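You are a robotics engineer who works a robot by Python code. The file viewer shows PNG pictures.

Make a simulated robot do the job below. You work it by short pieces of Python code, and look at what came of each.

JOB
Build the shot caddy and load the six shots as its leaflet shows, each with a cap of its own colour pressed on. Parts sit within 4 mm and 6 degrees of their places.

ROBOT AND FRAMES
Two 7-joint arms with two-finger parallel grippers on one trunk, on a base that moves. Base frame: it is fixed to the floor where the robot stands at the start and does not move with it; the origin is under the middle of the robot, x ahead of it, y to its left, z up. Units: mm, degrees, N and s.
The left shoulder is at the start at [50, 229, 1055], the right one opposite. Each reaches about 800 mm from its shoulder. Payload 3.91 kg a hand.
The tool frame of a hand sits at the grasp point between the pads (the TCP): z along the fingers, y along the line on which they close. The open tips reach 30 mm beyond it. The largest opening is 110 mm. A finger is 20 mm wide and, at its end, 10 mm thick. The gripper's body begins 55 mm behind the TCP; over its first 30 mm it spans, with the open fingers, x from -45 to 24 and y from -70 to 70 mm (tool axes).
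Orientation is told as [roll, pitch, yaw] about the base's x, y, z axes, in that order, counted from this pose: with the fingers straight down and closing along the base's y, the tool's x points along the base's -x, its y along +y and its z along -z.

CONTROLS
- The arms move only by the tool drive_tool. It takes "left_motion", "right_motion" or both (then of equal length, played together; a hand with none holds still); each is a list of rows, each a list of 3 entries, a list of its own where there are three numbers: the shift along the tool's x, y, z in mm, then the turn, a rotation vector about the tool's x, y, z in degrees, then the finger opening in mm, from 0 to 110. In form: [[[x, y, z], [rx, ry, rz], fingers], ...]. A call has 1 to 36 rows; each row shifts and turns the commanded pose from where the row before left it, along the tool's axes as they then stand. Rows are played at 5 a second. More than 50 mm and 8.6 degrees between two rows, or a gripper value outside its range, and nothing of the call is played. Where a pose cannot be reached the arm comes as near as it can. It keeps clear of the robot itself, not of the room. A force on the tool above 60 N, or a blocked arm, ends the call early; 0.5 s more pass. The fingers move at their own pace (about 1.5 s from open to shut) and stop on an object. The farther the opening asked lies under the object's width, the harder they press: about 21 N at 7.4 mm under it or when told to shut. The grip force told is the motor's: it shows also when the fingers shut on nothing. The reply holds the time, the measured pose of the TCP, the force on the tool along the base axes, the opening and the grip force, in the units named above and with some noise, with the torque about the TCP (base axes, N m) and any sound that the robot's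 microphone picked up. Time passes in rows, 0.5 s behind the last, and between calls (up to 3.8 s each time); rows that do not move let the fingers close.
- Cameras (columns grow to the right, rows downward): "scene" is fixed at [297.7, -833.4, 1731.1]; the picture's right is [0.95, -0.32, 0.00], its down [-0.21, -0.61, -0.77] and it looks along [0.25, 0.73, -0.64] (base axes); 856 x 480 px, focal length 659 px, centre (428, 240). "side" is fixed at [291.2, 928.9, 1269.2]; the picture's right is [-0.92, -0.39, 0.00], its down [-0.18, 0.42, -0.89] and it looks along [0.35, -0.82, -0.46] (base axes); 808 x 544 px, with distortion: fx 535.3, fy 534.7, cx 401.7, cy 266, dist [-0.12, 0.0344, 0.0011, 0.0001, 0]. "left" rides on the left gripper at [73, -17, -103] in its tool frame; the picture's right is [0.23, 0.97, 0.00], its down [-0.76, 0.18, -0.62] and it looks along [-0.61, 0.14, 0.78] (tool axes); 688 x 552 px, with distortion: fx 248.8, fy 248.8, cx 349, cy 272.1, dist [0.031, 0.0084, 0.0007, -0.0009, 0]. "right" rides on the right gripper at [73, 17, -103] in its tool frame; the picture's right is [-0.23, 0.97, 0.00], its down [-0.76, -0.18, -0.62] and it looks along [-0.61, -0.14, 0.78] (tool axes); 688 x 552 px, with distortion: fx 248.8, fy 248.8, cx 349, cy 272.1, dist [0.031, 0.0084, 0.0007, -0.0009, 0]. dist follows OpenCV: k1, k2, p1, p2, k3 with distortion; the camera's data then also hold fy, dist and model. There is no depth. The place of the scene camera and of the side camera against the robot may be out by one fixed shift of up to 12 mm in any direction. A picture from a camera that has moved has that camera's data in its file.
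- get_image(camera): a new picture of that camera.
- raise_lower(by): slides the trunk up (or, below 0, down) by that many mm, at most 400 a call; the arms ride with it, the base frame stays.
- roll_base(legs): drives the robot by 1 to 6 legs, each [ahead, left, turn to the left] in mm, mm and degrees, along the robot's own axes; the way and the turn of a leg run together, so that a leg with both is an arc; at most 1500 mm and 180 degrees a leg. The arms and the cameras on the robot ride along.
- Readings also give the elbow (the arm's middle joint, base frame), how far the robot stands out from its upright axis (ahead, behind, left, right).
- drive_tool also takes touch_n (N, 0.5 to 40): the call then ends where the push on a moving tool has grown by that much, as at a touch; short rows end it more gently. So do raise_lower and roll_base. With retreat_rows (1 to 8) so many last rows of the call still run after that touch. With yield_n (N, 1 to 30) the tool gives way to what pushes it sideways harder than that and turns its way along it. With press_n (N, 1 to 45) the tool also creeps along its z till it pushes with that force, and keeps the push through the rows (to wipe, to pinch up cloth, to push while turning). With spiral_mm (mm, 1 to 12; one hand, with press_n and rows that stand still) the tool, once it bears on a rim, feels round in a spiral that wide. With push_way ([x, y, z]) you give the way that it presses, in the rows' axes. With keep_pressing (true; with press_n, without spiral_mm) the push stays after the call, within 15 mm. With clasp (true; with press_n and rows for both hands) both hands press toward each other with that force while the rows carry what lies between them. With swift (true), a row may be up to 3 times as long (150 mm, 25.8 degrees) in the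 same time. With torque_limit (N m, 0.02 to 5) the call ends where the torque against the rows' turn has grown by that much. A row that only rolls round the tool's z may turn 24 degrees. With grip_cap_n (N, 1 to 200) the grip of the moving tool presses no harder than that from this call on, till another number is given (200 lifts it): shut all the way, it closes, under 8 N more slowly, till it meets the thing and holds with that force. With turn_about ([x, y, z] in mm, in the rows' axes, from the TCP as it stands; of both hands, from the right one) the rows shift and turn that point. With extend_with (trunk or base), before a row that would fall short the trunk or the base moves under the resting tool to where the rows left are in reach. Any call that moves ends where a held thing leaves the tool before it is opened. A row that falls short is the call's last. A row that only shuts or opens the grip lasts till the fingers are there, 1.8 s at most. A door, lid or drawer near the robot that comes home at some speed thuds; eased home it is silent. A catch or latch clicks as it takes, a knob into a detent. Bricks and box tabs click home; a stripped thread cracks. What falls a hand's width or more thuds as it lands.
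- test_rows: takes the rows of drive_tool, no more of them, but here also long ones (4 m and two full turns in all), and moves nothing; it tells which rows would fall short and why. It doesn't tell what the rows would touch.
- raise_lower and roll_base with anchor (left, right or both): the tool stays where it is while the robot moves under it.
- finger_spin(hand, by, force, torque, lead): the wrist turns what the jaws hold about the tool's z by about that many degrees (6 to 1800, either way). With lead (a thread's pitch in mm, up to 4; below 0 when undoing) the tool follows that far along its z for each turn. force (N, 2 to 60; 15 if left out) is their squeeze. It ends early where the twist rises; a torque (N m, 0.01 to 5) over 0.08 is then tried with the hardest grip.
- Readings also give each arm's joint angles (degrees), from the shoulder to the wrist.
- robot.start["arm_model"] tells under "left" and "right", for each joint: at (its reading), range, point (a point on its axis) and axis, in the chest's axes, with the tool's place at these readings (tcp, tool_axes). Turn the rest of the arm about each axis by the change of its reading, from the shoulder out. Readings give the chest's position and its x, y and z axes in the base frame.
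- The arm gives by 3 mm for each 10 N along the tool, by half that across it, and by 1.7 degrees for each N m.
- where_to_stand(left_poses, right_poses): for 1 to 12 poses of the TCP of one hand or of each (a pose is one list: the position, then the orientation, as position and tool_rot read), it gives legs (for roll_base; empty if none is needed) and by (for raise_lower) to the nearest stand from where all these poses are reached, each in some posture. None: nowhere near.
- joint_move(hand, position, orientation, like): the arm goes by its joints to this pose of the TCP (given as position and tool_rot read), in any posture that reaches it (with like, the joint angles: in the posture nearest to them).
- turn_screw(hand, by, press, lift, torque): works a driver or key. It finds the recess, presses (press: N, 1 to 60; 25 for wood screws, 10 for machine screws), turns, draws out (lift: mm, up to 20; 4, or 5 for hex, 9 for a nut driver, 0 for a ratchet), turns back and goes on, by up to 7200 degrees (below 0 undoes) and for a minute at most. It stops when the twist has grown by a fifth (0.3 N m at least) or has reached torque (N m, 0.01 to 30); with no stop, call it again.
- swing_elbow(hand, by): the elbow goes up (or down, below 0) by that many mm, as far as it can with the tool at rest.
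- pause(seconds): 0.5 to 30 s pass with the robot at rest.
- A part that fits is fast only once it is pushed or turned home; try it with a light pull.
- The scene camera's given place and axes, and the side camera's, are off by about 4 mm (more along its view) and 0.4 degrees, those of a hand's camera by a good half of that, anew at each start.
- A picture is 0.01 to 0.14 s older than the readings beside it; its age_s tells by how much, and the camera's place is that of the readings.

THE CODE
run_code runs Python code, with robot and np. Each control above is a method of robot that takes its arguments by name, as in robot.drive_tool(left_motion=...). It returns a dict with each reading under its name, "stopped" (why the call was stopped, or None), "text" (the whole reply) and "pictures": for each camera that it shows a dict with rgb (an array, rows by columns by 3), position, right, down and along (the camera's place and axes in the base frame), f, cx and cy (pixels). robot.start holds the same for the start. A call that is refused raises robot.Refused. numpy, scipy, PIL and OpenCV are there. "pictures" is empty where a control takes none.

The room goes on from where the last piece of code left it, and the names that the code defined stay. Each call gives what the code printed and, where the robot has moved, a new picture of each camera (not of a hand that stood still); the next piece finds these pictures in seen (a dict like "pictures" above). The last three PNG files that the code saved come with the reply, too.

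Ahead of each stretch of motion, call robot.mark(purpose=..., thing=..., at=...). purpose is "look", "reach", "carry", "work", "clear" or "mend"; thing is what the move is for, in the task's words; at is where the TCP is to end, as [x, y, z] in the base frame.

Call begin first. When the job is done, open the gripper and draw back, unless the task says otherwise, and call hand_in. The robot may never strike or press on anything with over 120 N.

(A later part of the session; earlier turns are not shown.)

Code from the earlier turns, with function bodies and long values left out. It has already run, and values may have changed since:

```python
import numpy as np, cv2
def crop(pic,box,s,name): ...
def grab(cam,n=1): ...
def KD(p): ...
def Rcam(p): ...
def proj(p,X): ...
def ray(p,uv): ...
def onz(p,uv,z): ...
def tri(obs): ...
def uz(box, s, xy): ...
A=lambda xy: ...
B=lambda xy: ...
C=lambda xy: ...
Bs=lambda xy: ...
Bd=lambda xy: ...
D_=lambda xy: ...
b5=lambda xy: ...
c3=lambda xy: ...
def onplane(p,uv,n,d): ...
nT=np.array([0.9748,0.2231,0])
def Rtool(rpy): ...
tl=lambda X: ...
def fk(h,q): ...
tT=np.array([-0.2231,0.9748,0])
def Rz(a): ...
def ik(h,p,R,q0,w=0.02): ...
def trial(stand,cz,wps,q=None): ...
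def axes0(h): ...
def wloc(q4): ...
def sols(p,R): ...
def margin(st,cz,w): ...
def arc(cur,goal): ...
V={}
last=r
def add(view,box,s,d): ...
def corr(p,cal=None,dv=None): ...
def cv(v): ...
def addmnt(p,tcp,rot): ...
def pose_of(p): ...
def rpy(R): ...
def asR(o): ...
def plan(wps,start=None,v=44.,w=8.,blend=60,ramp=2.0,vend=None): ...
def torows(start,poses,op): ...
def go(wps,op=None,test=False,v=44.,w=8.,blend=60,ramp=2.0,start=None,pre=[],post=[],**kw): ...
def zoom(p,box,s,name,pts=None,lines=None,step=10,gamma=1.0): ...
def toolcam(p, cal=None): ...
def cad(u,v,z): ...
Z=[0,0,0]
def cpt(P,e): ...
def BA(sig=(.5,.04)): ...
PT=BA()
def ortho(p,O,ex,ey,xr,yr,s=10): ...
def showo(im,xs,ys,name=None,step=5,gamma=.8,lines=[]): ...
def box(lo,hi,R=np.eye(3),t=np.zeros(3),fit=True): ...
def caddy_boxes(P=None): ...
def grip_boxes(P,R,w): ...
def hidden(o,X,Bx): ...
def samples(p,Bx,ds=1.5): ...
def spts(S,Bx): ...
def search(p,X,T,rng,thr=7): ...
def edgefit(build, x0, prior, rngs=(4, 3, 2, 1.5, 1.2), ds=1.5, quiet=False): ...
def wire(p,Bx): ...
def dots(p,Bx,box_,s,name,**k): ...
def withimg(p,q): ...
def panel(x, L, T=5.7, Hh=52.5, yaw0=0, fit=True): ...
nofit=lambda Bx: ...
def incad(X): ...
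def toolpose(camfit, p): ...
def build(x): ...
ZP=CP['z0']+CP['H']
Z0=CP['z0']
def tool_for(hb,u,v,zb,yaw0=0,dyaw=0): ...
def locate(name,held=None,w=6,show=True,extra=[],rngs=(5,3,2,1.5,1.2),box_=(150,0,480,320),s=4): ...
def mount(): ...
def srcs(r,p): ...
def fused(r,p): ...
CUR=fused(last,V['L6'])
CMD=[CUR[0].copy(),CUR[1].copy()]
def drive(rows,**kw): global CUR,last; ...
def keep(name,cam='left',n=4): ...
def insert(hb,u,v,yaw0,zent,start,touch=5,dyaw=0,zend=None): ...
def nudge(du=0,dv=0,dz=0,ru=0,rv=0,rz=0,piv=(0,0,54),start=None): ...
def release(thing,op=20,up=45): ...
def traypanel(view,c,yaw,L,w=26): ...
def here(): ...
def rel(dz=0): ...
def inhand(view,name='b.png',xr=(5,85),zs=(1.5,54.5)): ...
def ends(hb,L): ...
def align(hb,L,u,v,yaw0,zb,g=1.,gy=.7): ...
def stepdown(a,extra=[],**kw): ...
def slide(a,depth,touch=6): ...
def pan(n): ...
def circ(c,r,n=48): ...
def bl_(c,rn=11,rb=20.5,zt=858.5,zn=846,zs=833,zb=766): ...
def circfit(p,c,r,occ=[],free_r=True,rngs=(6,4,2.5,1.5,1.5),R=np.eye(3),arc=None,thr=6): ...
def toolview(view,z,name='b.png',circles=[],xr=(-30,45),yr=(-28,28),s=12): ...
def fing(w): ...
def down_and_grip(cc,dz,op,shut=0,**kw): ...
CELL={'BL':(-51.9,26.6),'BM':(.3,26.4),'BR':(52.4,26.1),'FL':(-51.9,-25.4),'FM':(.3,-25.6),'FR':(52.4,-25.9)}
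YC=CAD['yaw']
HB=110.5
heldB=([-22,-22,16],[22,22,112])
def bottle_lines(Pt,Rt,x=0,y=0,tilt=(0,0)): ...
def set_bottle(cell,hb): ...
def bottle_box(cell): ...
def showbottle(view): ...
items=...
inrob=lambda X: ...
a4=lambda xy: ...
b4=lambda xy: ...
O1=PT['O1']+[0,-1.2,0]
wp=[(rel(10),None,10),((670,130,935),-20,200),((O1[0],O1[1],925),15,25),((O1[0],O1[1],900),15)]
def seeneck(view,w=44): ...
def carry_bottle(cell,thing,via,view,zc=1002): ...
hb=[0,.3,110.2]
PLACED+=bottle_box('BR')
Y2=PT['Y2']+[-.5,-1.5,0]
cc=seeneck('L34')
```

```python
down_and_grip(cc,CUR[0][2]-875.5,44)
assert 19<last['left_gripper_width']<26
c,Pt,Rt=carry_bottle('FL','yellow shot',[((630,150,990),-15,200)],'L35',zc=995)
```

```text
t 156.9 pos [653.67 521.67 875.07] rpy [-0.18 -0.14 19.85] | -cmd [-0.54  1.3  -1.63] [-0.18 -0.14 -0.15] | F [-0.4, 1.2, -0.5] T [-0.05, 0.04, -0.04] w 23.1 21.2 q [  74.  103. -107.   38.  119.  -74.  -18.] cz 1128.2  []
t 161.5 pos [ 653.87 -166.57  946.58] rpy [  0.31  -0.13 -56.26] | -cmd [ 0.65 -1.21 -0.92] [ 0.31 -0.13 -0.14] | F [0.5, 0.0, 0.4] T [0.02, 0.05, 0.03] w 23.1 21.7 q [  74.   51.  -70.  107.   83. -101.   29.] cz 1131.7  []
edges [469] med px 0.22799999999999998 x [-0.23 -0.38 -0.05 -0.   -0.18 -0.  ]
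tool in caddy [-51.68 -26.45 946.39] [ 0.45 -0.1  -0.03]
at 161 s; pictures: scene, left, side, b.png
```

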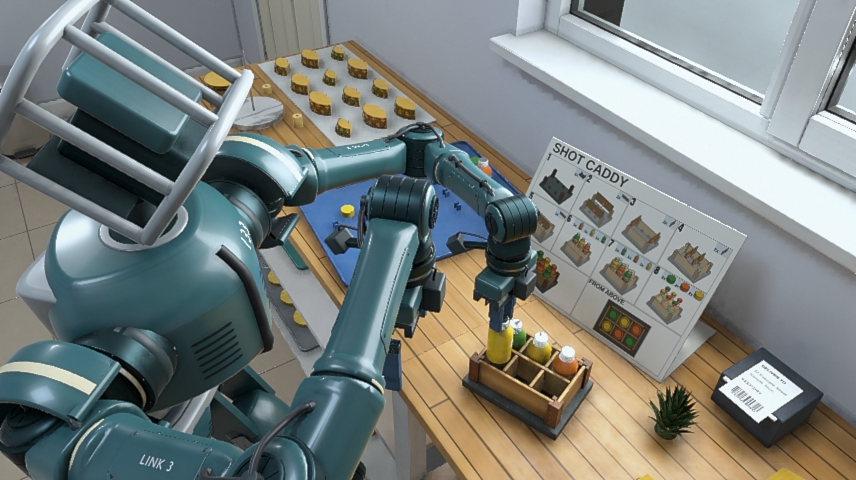

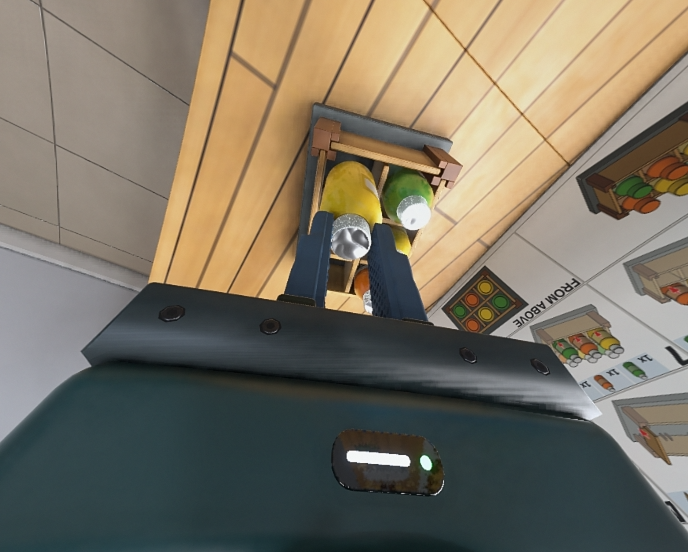

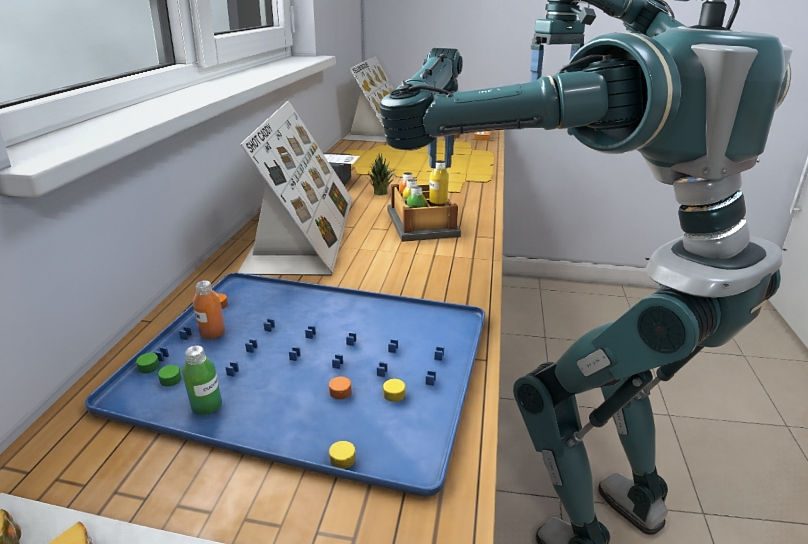

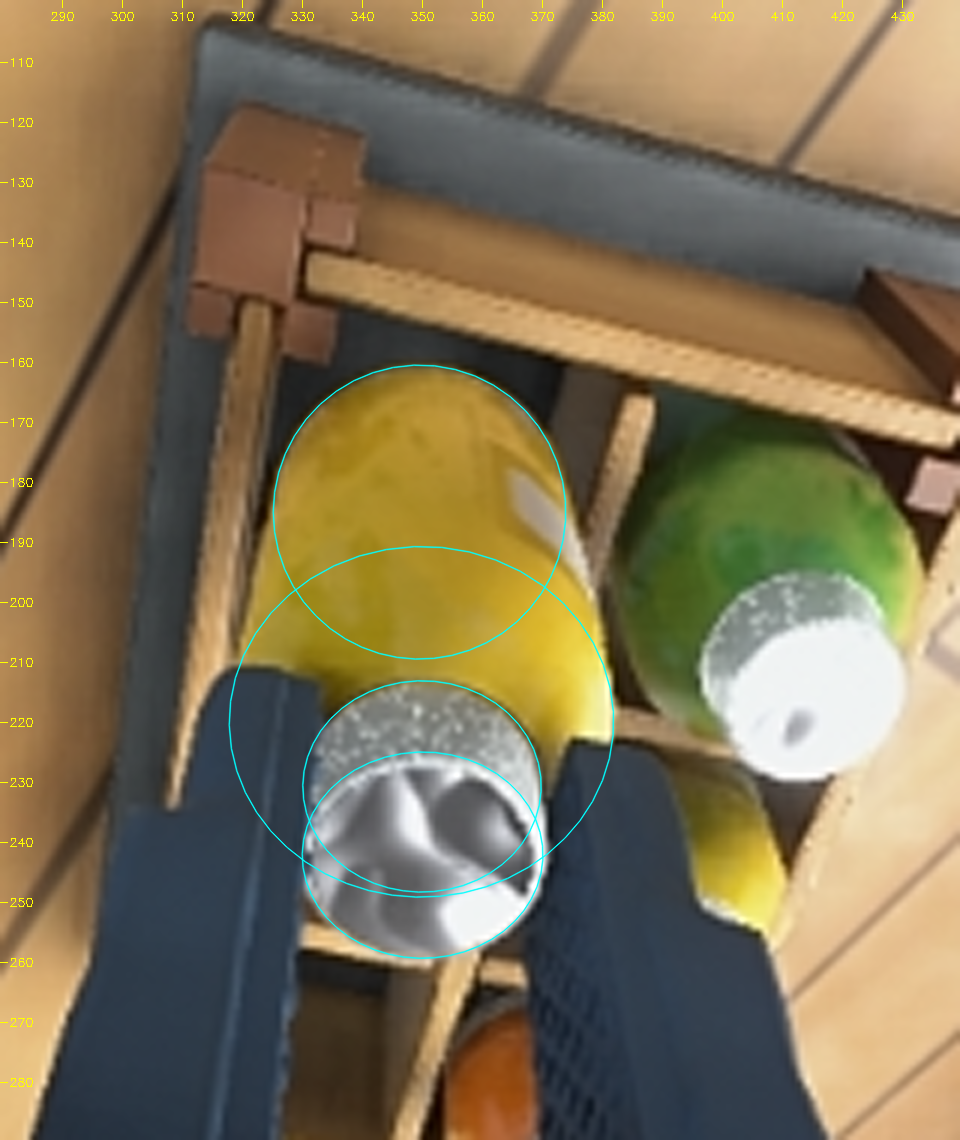

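```python
hb=[-.2,0,110.2]
set_bottle('FL',hb)
assert CUR[0][2]-hb[2]<Z0+3
release('yellow shot',op=35,up=50)
PLACED+=bottle_box('FL')
cur=last['robot x, y, heading']; print(cur,last['chest position'])
stB=(162,114,-58); cur=(last['chest position'][0],last['chest position'][1],cur[2]); leg=arc(cur,stB); print(leg)
hp=Rz(cur[2]).T@(CUR[0]-[cur[0],cur[1],0])
for s in np.linspace(0,1,6)[1:]:
    th=np.radians(leg[2]*s); Vm=np.array([[np.sin(th),-(1-np.cos(th))],[1-np.cos(th),np.sin(th)]])/th
    c_=np.r_[cur[:2],0]+Rz(cur[2])@np.r_[Vm@np.array(leg[:2])*s,0]; Rr=Rz(cur[2]+leg[2]*s); k=c_+Rr@[204,194,0]
    print(c_,'knee n,t',(k@nT).round(),(k@tT).round(),'hand',c_+Rr@hp)
print({k:tuple(int(v) for v in margin(stB,1130,w)) for k,w in items.items()})
```

```text
ends [[-51.79 -25.58 836.19]
 [-51.29 -25.58 836.19]
 [-50.79 -25.58 836.19]] dyaw 0.0
t 165.0 pos [ 652.96 -165.86  890.74] rpy [  0.28  -0.11 -56.24] | -cmd [-0.08 -1.11  0.  ] [ 0.28 -0.1  -0.12] | F [-0.6, 0.4, 0.7] T [0.0, -0.01, -0.02] w 23.1 21.5 q [ 68.  51. -72. 106.  77. -94.  28.] cz 1131.6 STOP stopped in row 7 (left hand): the force on the tool changed by as much []
bottom z 780.5371410256873
t 166.4 pos [ 652.77 -165.3   940.34] rpy [  0.27  -0.23 -56.24] | -cmd [-0.26 -0.55 -0.4 ] [ 0.27 -0.23 -0.12] | F [-0.4, -1.1, 0.1] T [0.0, 0.01, -0.01] w 35.2 0.0 q [  73.   51.  -69.  107.   82. -100.   29.] cz 1131.7  []
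[148.4, -120.0, -32.4] [147.7, -124.5, 1131.7]
[-160.48797699098722, 179.6930978210454, -25.6]
[141.99 -76.67   0.  ] knee n,t 401.0 -140.0 hand [ 641.4  -162.38  940.34]
[140.57 -28.52   0.  ] knee n,t 406.0 -118.0 hand [ 630.34 -158.46  940.34]
[143.45  19.56   0.  ] knee n,t 413.0 -96.0 hand [ 619.68 -153.56  940.34]
[150.62  67.2    0.  ] knee n,t 422.0 -75.0 hand [ 609.49 -147.74  940.34]
[162. 114.   0.] knee n,t 433.0 -54.0 hand [ 599.86 -141.03  940.34]
{'O1': (20, 458), 'O1u': (14, 454), 'O2': (32, 508), 'G2': (23, 492), 'G2u': (12, 489), 'Y2': (15, 431), 'Y2u': (3, 427), 'cY1': (6, 393), 'cY1u': (10, 375), 'cY2': (21, 283), 'cY2u': (5, 259), 'cO1': (21, 339), 'cO2': (51, 545), 'cG1': (40, 560), 'cG2': (22, 599), 'BR': (37, 560), 'BRu': (28, 561), 'FR': (36, 555), 'mid': (29, 271)}
at 166 s; pictures: scene, left, side
```

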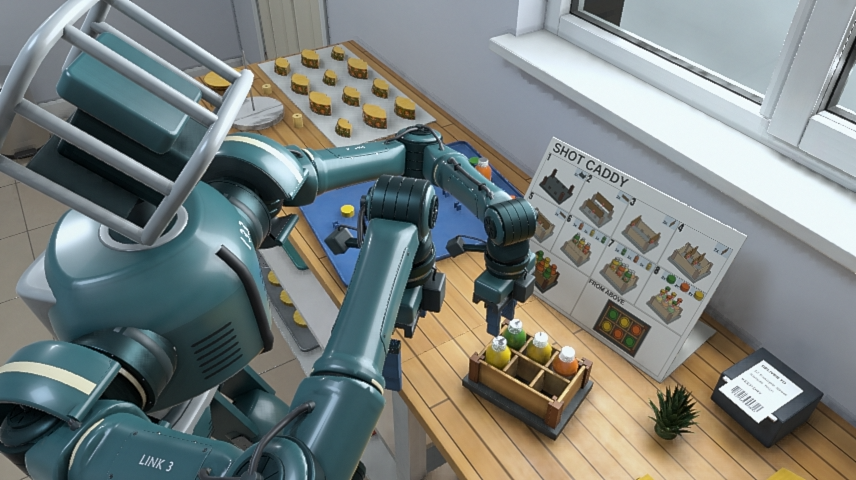

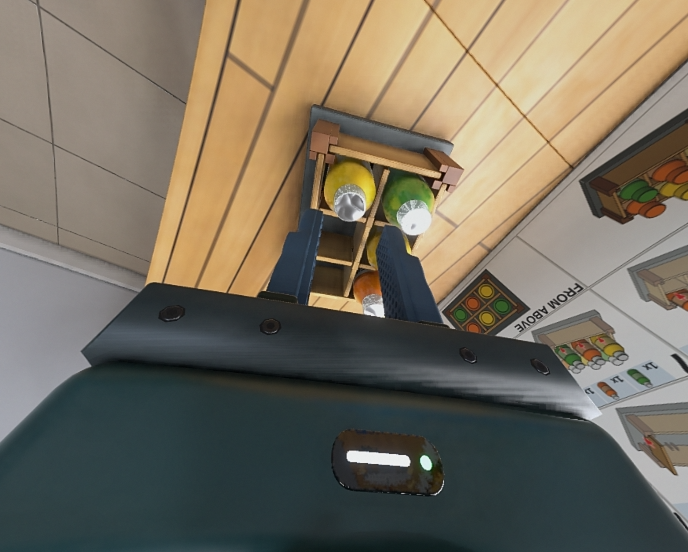

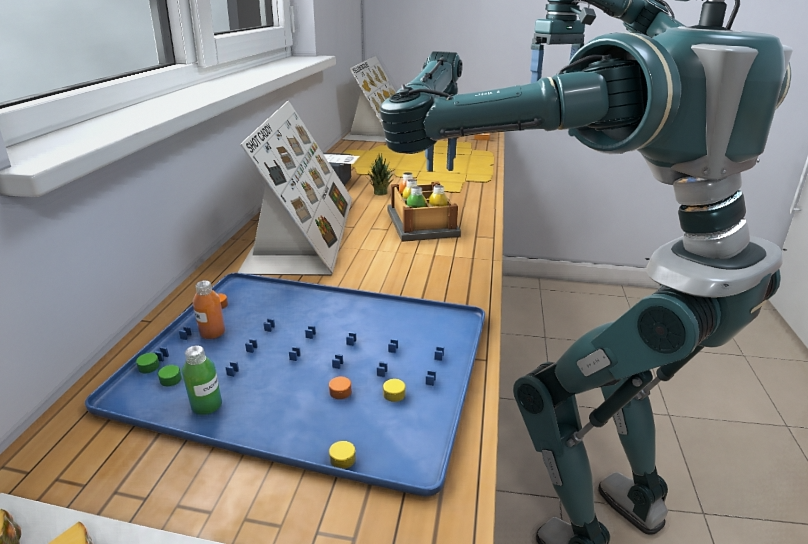

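```python
robot.mark(purpose='reach',thing='orange shot',at=[600,-141,940])
r=robot.roll_base(legs=[leg]); last=r; print(r['text'])
p=r['pictures'].get('left') or robot.get_image(camera='left')['pictures']['left']
CUR=fused(r,p); print(CUR[0],rpy(CUR[1]),rpy(CMD[1]))
dh=r['robot x, y, heading'][2]+32.4
c,Pt,Rt=locate('L36',None,w=35,box_=(250,100,600,330))
```

```text
t: 172.8
left_position: [605.7, -141.1, 937.6]
left_tool_rot: [0.3, -0.1, -78.3]
left_contact_force: [0.3, 0.5, 0.6]
left_torque: [0.02, 0.02, 0.03]
left_gripper_width: 35.2
left_finger_force: 0.1
left_joint angles: [72.8, 51.3, -68.8, 106.9, 81.6, -100.3, 29.0]
left_elbow: [674.1, 147.5, 1076.8]
right_position: [358.4, -204.4, 1121.5]
right_tool_rot: [0.0, 0.0, -54.6]
right_contact_force: [-0.8, -1.1, 0.2]
right_torque: [-0.01, 0.0, -0.01]
right_gripper_width: 110.0
right_finger_force: 0.1
right_joint angles: [108.6, 15.2, -76.5, 101.0, -68.3, 103.8, -89.4]
right_elbow: [113.1, -358.1, 1231.4]
trunk travel left (down, up): [-352.0, 151.0]
robot x, y, heading: [155.2, 84.0, -54.7]
stands out: [494.0, 295.0, 529.0, 348.0]
chest position: [154.7, 83.4, 1132.0]
chest axes: [[0.5807, -0.8141, 0.0], [0.8141, 0.5807, 0.0], [0.0, 0.0, 1.0]]
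stops so far: 1
stopped in leg 1: the robot was blocked (the scanner: something stands in the base's way); the commanded pose is now the measured one
[ 607.17 -142.86  939.64] [  0.31  -0.12 -78.31] [ -0.    -0.   -56.12]
edges [654] med px 0.18400000000000002 x [ 0.46 -0.81  0.02 -0.05 -0.28  0.  ]
tool in caddy [-97.56 -50.89 939.07] [  0.52  -0.02 -22.01]
at 173 s; pictures: scene, right, left, side, a.png
```

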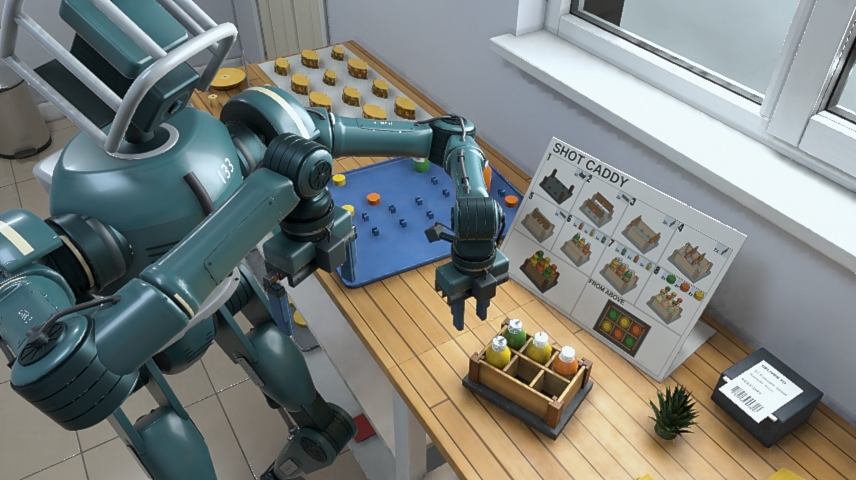

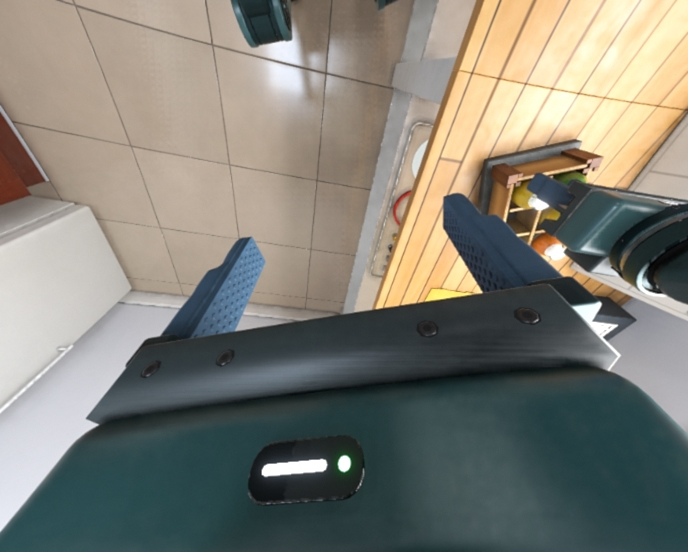

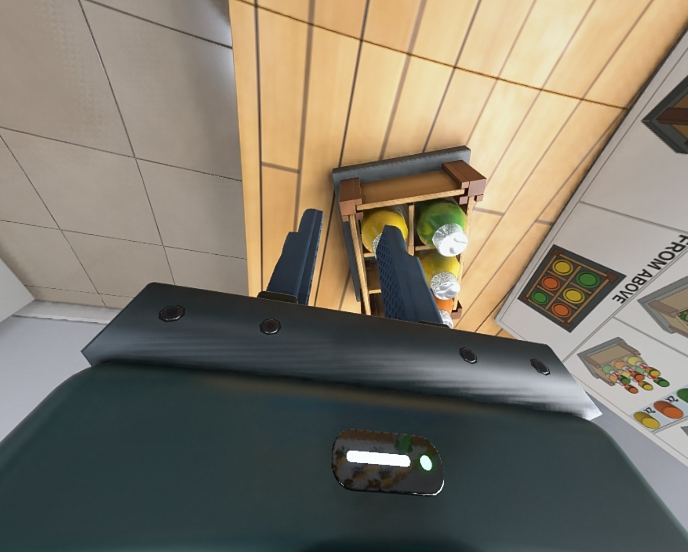

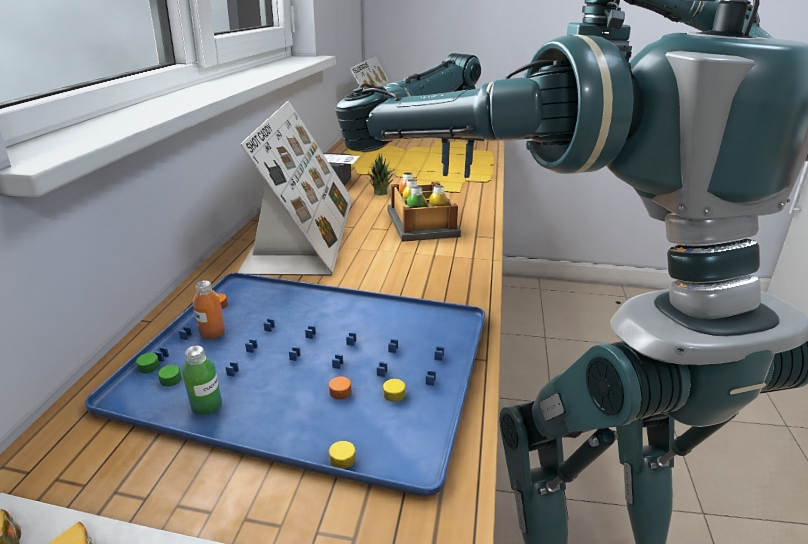

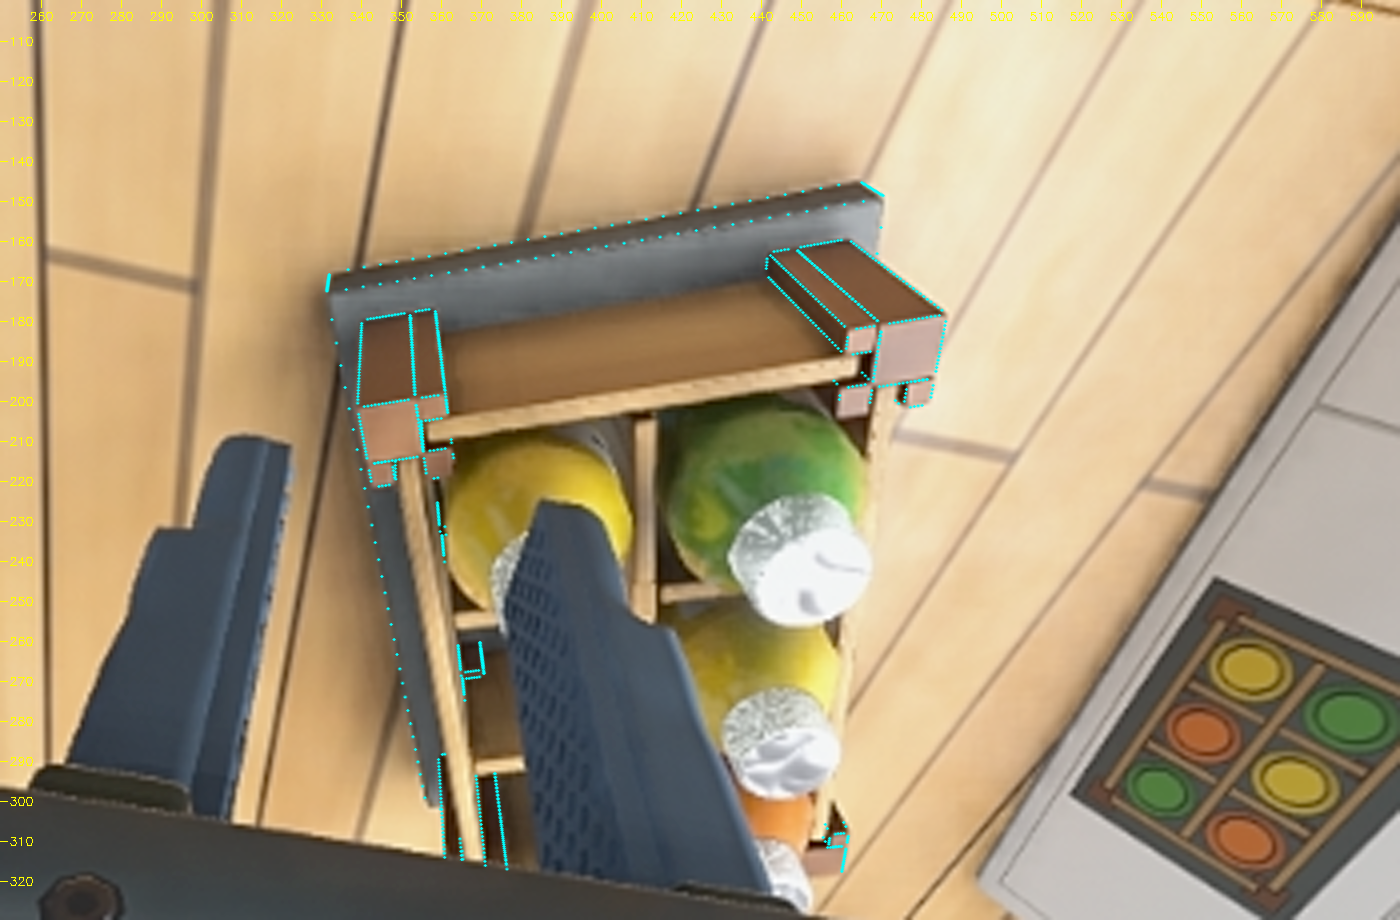

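```python
CMD[0]=CUR[0].copy(); CMD[1]=CUR[1].copy()
O2=PT['O2']+[0,-1,0]
wp=[((690,130,940),-35,200),((O2[0],O2[1],925),0,25),((O2[0],O2[1],900),0)]
go(wp+[((O2[0],O2[1],876),0),((O2[0],O2[1],930),0),((690,150,1000),-25),(cad(0,-26,1002),YC)],op=44,test=True)
robot.mark(purpose='reach',thing='orange shot',at=[O2[0],O2[1],876])
go([((690,130,940),-35,120),((770,340,932),-8,80),((O2[0],O2[1],925),0,25),((O2[0],O2[1],900),0)],op=44,ramp=2.5)
cc=seeneck('L37')
```

```text
32 every row is in reach
t 176.7 pos [851.72 381.82 900.16] rpy [-0.16  0.02  0.17] | -cmd [0.93 1.54 0.15] [-0.16  0.03  0.17] | F [-0.9, 0.5, 0.4] T [0.03, 0.0, -0.03] w 43.8 0.1 q [ 66. 111. -88.  70. 106. -74.  11.] cz 1125.8  ['stops so far: 1']
circle [-0.63 -2.   41.66] r 11.24 n 89 med 0.22400000000000003
[852.34 379.71 858.51]
at 177 s; pictures: scene, left, side, b.png
```

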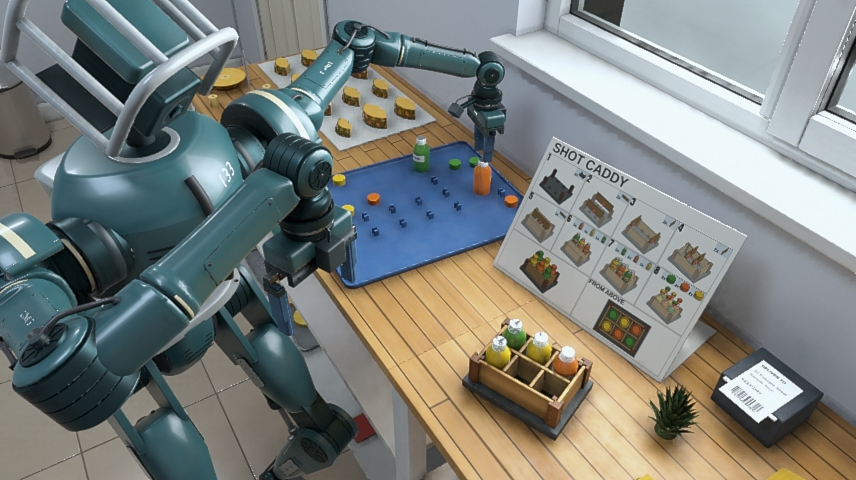

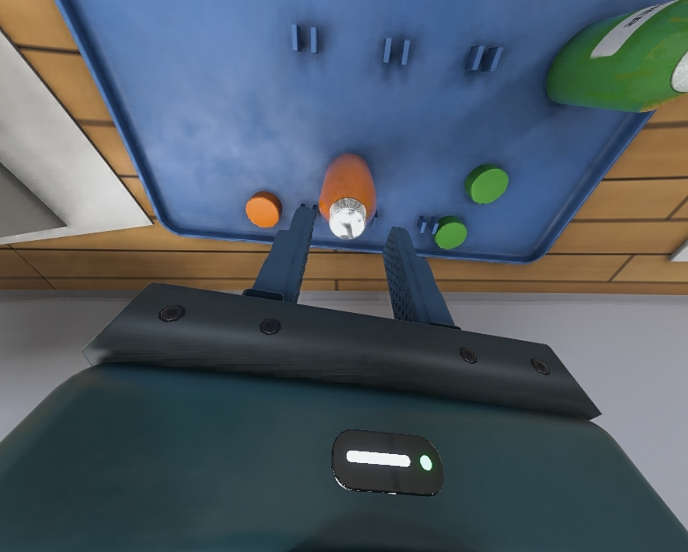

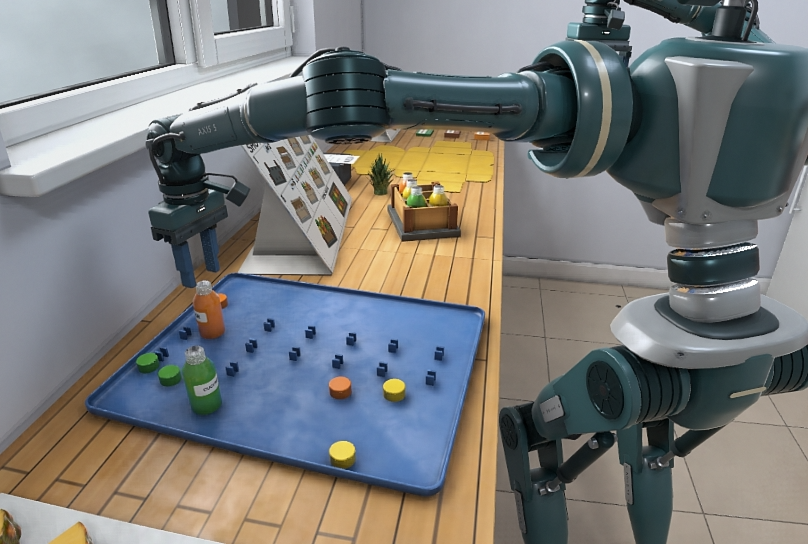

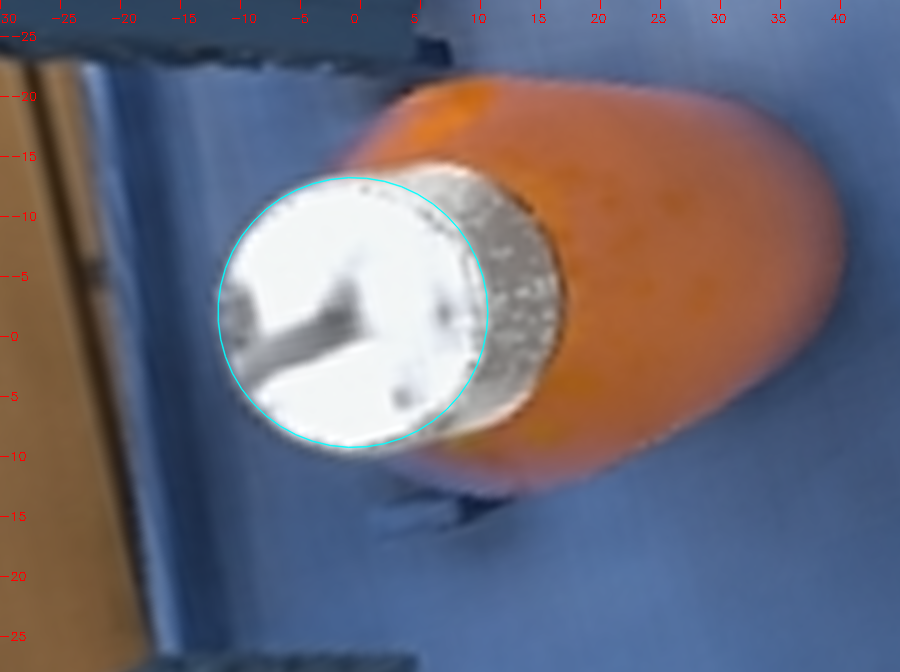

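```python
down_and_grip([cc[0],cc[1]+.3],CUR[0][2]-876,44)
assert 19<last['left_gripper_width']<26
c,Pt,Rt=carry_bottle('FM','orange shot',[((760,320,975),-10,80),((680,120,1000),-30,120)],'L38')
scc,sdc=corr(V['sc']),corr(V['sd'])
X,e=tri([(scc,(491,39)),(sdc,(38,172))]); print('sill corner',X,e,X@nT)
print(onz(sdc,[(38,172),(335,57)],X[2])@nT, onz(scc,[(491,39),(856,186)],X[2])@nT)
for k in ['capO2','capG1','capG2']:
    cc_,r=circfit(cv('L37'),[*PT[k][:2],781.5],15.2); print(k,PT[k])
```

```text
t 178.4 pos [852.33 381.36 875.71] rpy [-0.16 -0.02  0.11] | -cmd [ 0.91  2.78 -0.14] [-0.17 -0.01  0.11] | F [0.4, -0.6, -0.5] T [-0.01, 0.04, -0.01] w 23.1 21.0 q [ 66. 110. -92.  69. 107. -70.  11.] cz 1125.8  ['stops so far: 1']
t 182.9 pos [ 682.93 -208.93  948.01] rpy [ -0.12   0.09 -55.86] | -cmd [ 0.8  -0.12  0.52] [-0.12  0.09  0.26] | F [-1.1, -0.8, -1.0] T [0.02, 0.01, -0.01] w 23.0 20.2 q [ 81.  41. -74.  79.  82. -99.  35.] cz 1125.7  ['stops so far: 1']
edges [373] med px 0.20800000000000002 x [-1.67 -0.62  1.3   0.01 -0.72 -0.48]
tool in caddy [  0.39 -25.97 946.65] [0.73 0.28 0.33]
sill corner [ 926.53  542.51 1082.29] [array([-0.,  0.]), array([-0.1, -0.1])] 1024.216806148089
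[1023.92 1010.77] [1024.38 1190.13]
circle [898.83 307.72 781.5 ] r 15.19 n 90 med 0.12
capO2 [896.98 307.15 783.  ]
circle [827.8  501.56 781.5 ] r 15.25 n 90 med 0.11599999999999999
capG1 [828.04 502.58 781.97]
circle [880.51 493.18 781.5 ] r 15.28 n 90 med 0.148
capG2 [880.56 494.09 781.72]
at 183 s; pictures: scene, left, side, b.png
```

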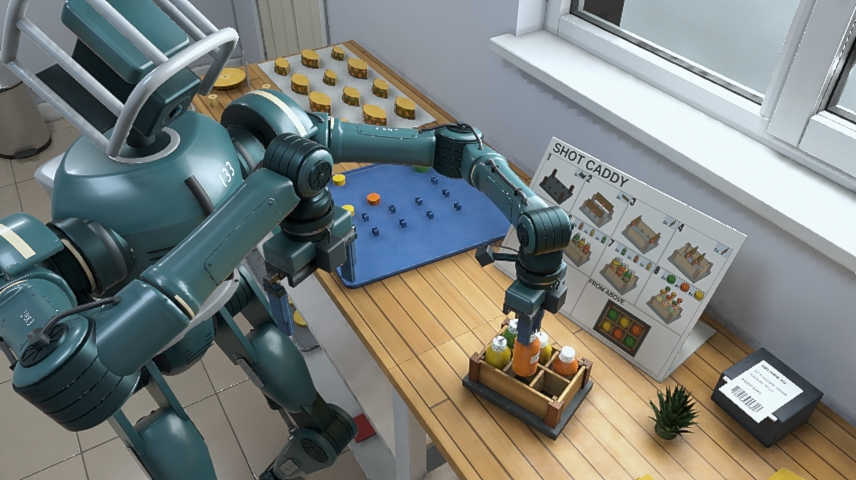

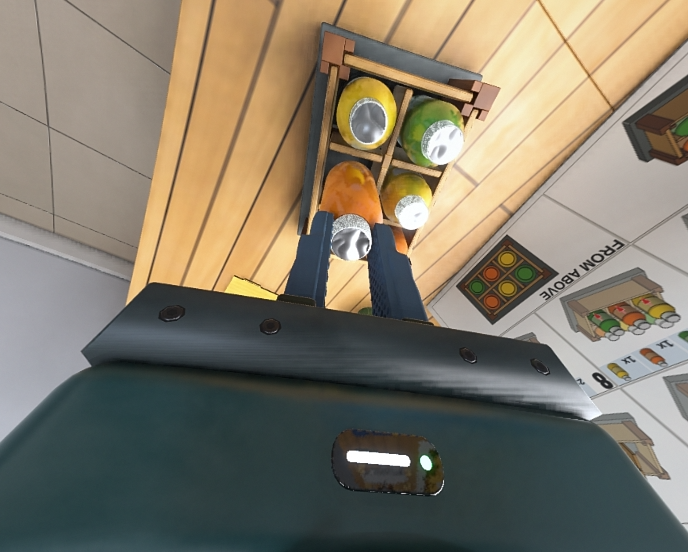

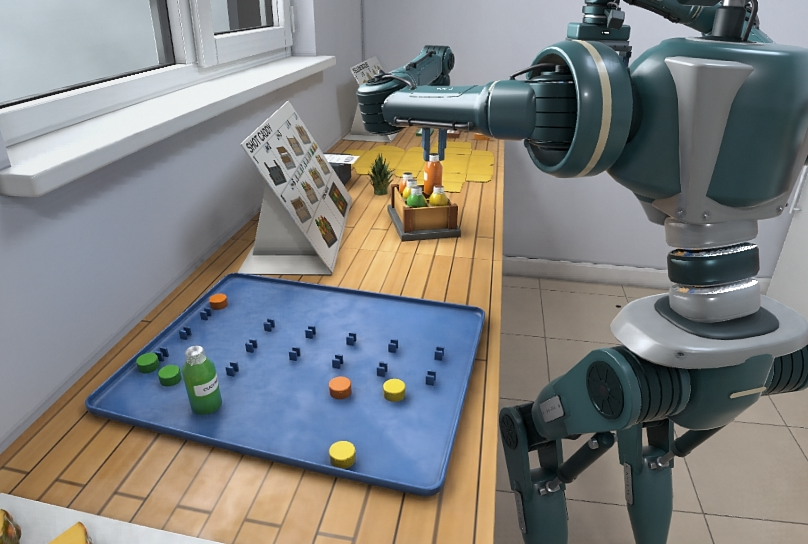

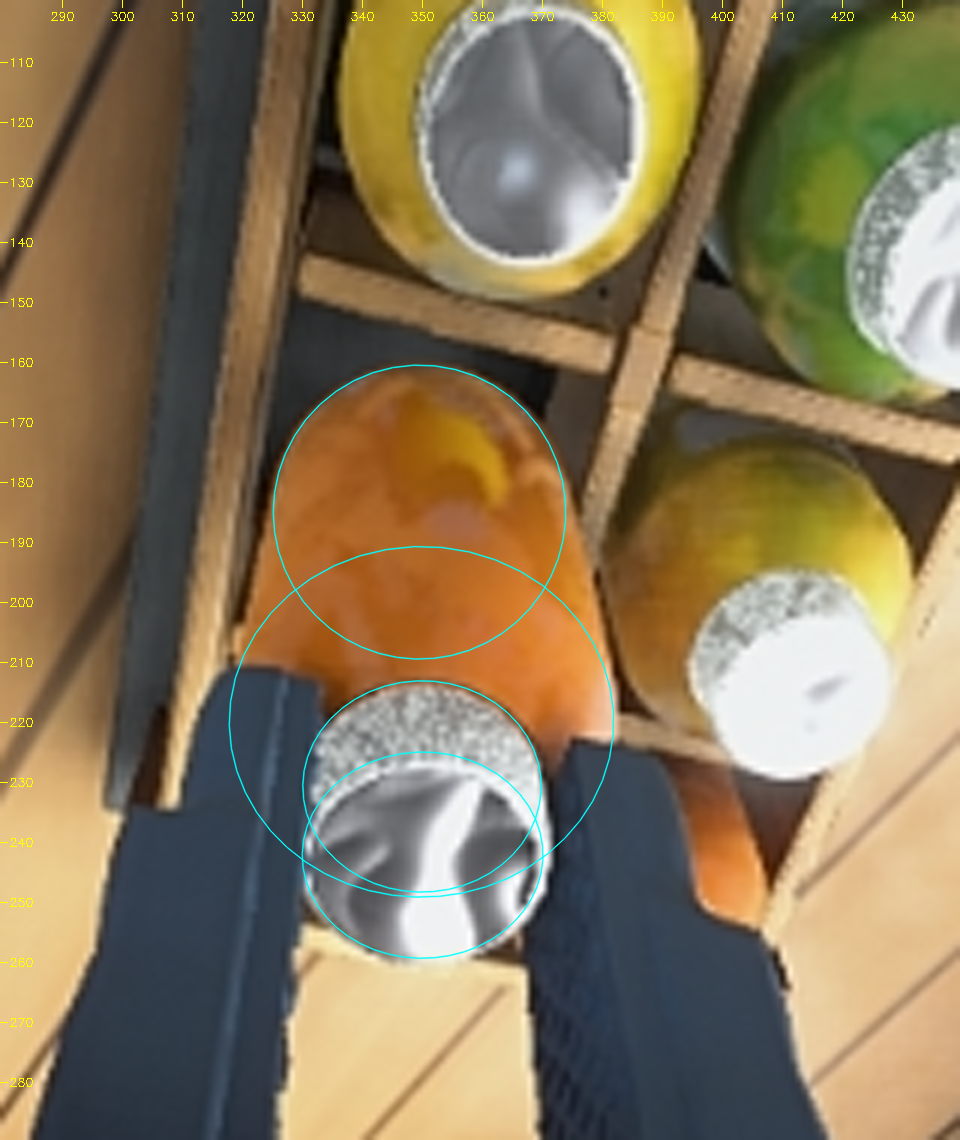

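```python
hb=[-.5,.3,110.2]
set_bottle('FM',hb)
assert CUR[0][2]-hb[2]<Z0+3.5
release('orange shot',op=35,up=28)
PLACED+=bottle_box('FM')
G2=PT['G2']+[0,-2.5,0]
robot.mark(purpose='reach',thing='green shot',at=[G2[0],G2[1],876])
go([(rel(10),None,10),((700,150,932),-20,200),((G2[0],G2[1],922),15,22),((G2[0],G2[1],900),15)],op=44,ramp=2.5)
cc=seeneck('L39')
```

```text
ends [[ -0.16 -24.28 836.46]
 [  0.34 -24.28 836.46]
 [  0.84 -24.28 836.46]] dyaw 0.0
t 186.1 pos [ 679.99 -208.46  888.28] rpy [ -0.11   0.14 -55.87] | -cmd [-1.02  1.05  1.22] [-0.11  0.14  0.25] | F [-1.0, 0.0, -0.5] T [-0.02, 0.0, -0.02] w 23.0 21.2 q [ 76.  41. -76.  79.  79. -92.  35.] cz 1126.1  ['stops so far: 1']
bottom z 778.0758266105528
t 187.4 pos [ 680.58 -208.68  915.82] rpy [ -0.09   0.06 -56.1 ] | -cmd [-0.43  0.82  0.76] [-0.09  0.06  0.02] | F [0.1, -0.2, 0.2] T [-0.01, -0.01, -0.04] w 35.2 0.0 q [ 78.  42. -75.  80.  80. -95.  35.] cz 1126.0  ['stops so far: 1']
t 191.7 pos [742.12 523.09 900.1 ] rpy [ 0.01  0.02 15.19] | -cmd [-0.61  3.01  0.09] [0.01 0.02 0.18] | F [-0.9, 0.6, 0.0] T [0.02, -0.01, 0.0] w 44.0 0.0 q [  78.  133. -100.   75.  103.  -75.   10.] cz 1126.4  ['stops so far: 1']
circle [-0.33 -1.07 41.6 ] r 11.06 n 90 med 0.26
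[742.7  522.14 858.5 ]
at 192 s; pictures: scene, left, side, b.png
```

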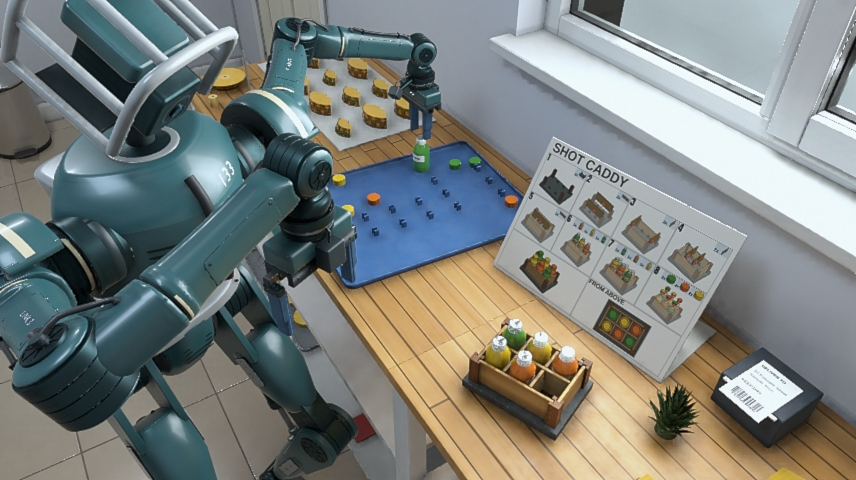

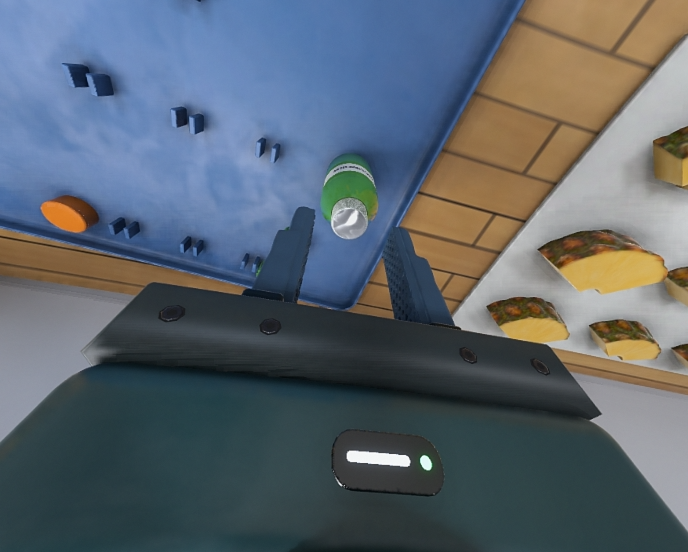

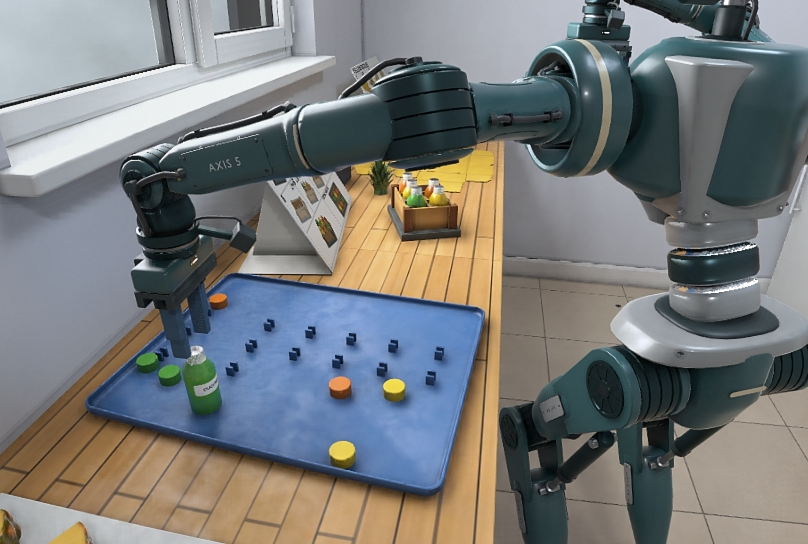

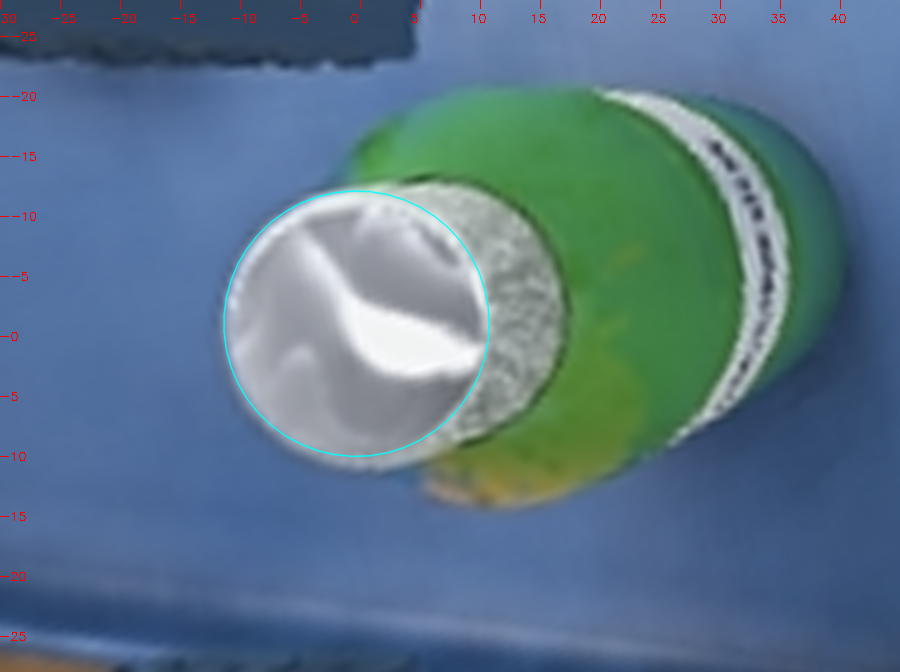

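```python
down_and_grip([cc[0],cc[1]+.4],CUR[0][2]-876,44)
assert 19<last['left_gripper_width']<26
c,Pt,Rt=carry_bottle('FR','green shot',[((700,150,1003),-20,200)],'L40',zc=1003)
print(incad(CUR[0]))
zoom(corr(dict(grab('scene',4),cam='scene')),(470,0,856,260),4,'a.png',step=20)
zoom(corr(dict(grab('side',4),cam='side')),(0,30,380,230),4,'c.png',step=20)
```

```text
t 193.4 pos [742.55 523.11 876.12] rpy [ 0.09  0.01 15.13] | -cmd [-0.67  3.6   0.21] [0.08 0.01 0.13] | F [-0.4, -0.7, 0.0] T [-0.02, 0.0, -0.02] w 22.9 20.8 q [  80.  132. -104.   74.  102.  -72.    9.] cz 1126.4  ['stops so far: 1']
t 198.5 pos [ 711.3  -250.49  947.98] rpy [  0.07   0.11 -56.2 ] | -cmd [0.37 1.74 0.49] [ 0.07  0.11 -0.08] | F [-0.6, 1.5, -1.0] T [-0.01, -0.01, -0.01] w 22.9 20.7 q [ 83.  32. -73.  61.  78. -99.  26.] cz 1122.6  ['stops so far: 1']
edges [166] med px 0.196 x [ 0.46  0.19  1.41  0.02  0.   -0.32]
tool in caddy [ 51.29 -24.91 947.02] [ 0.27  0.14 -0.33]
[[ 50.36 -25.63 947.98]]
at 198 s; pictures: scene, left, side, b.png, a.png, c.png
```

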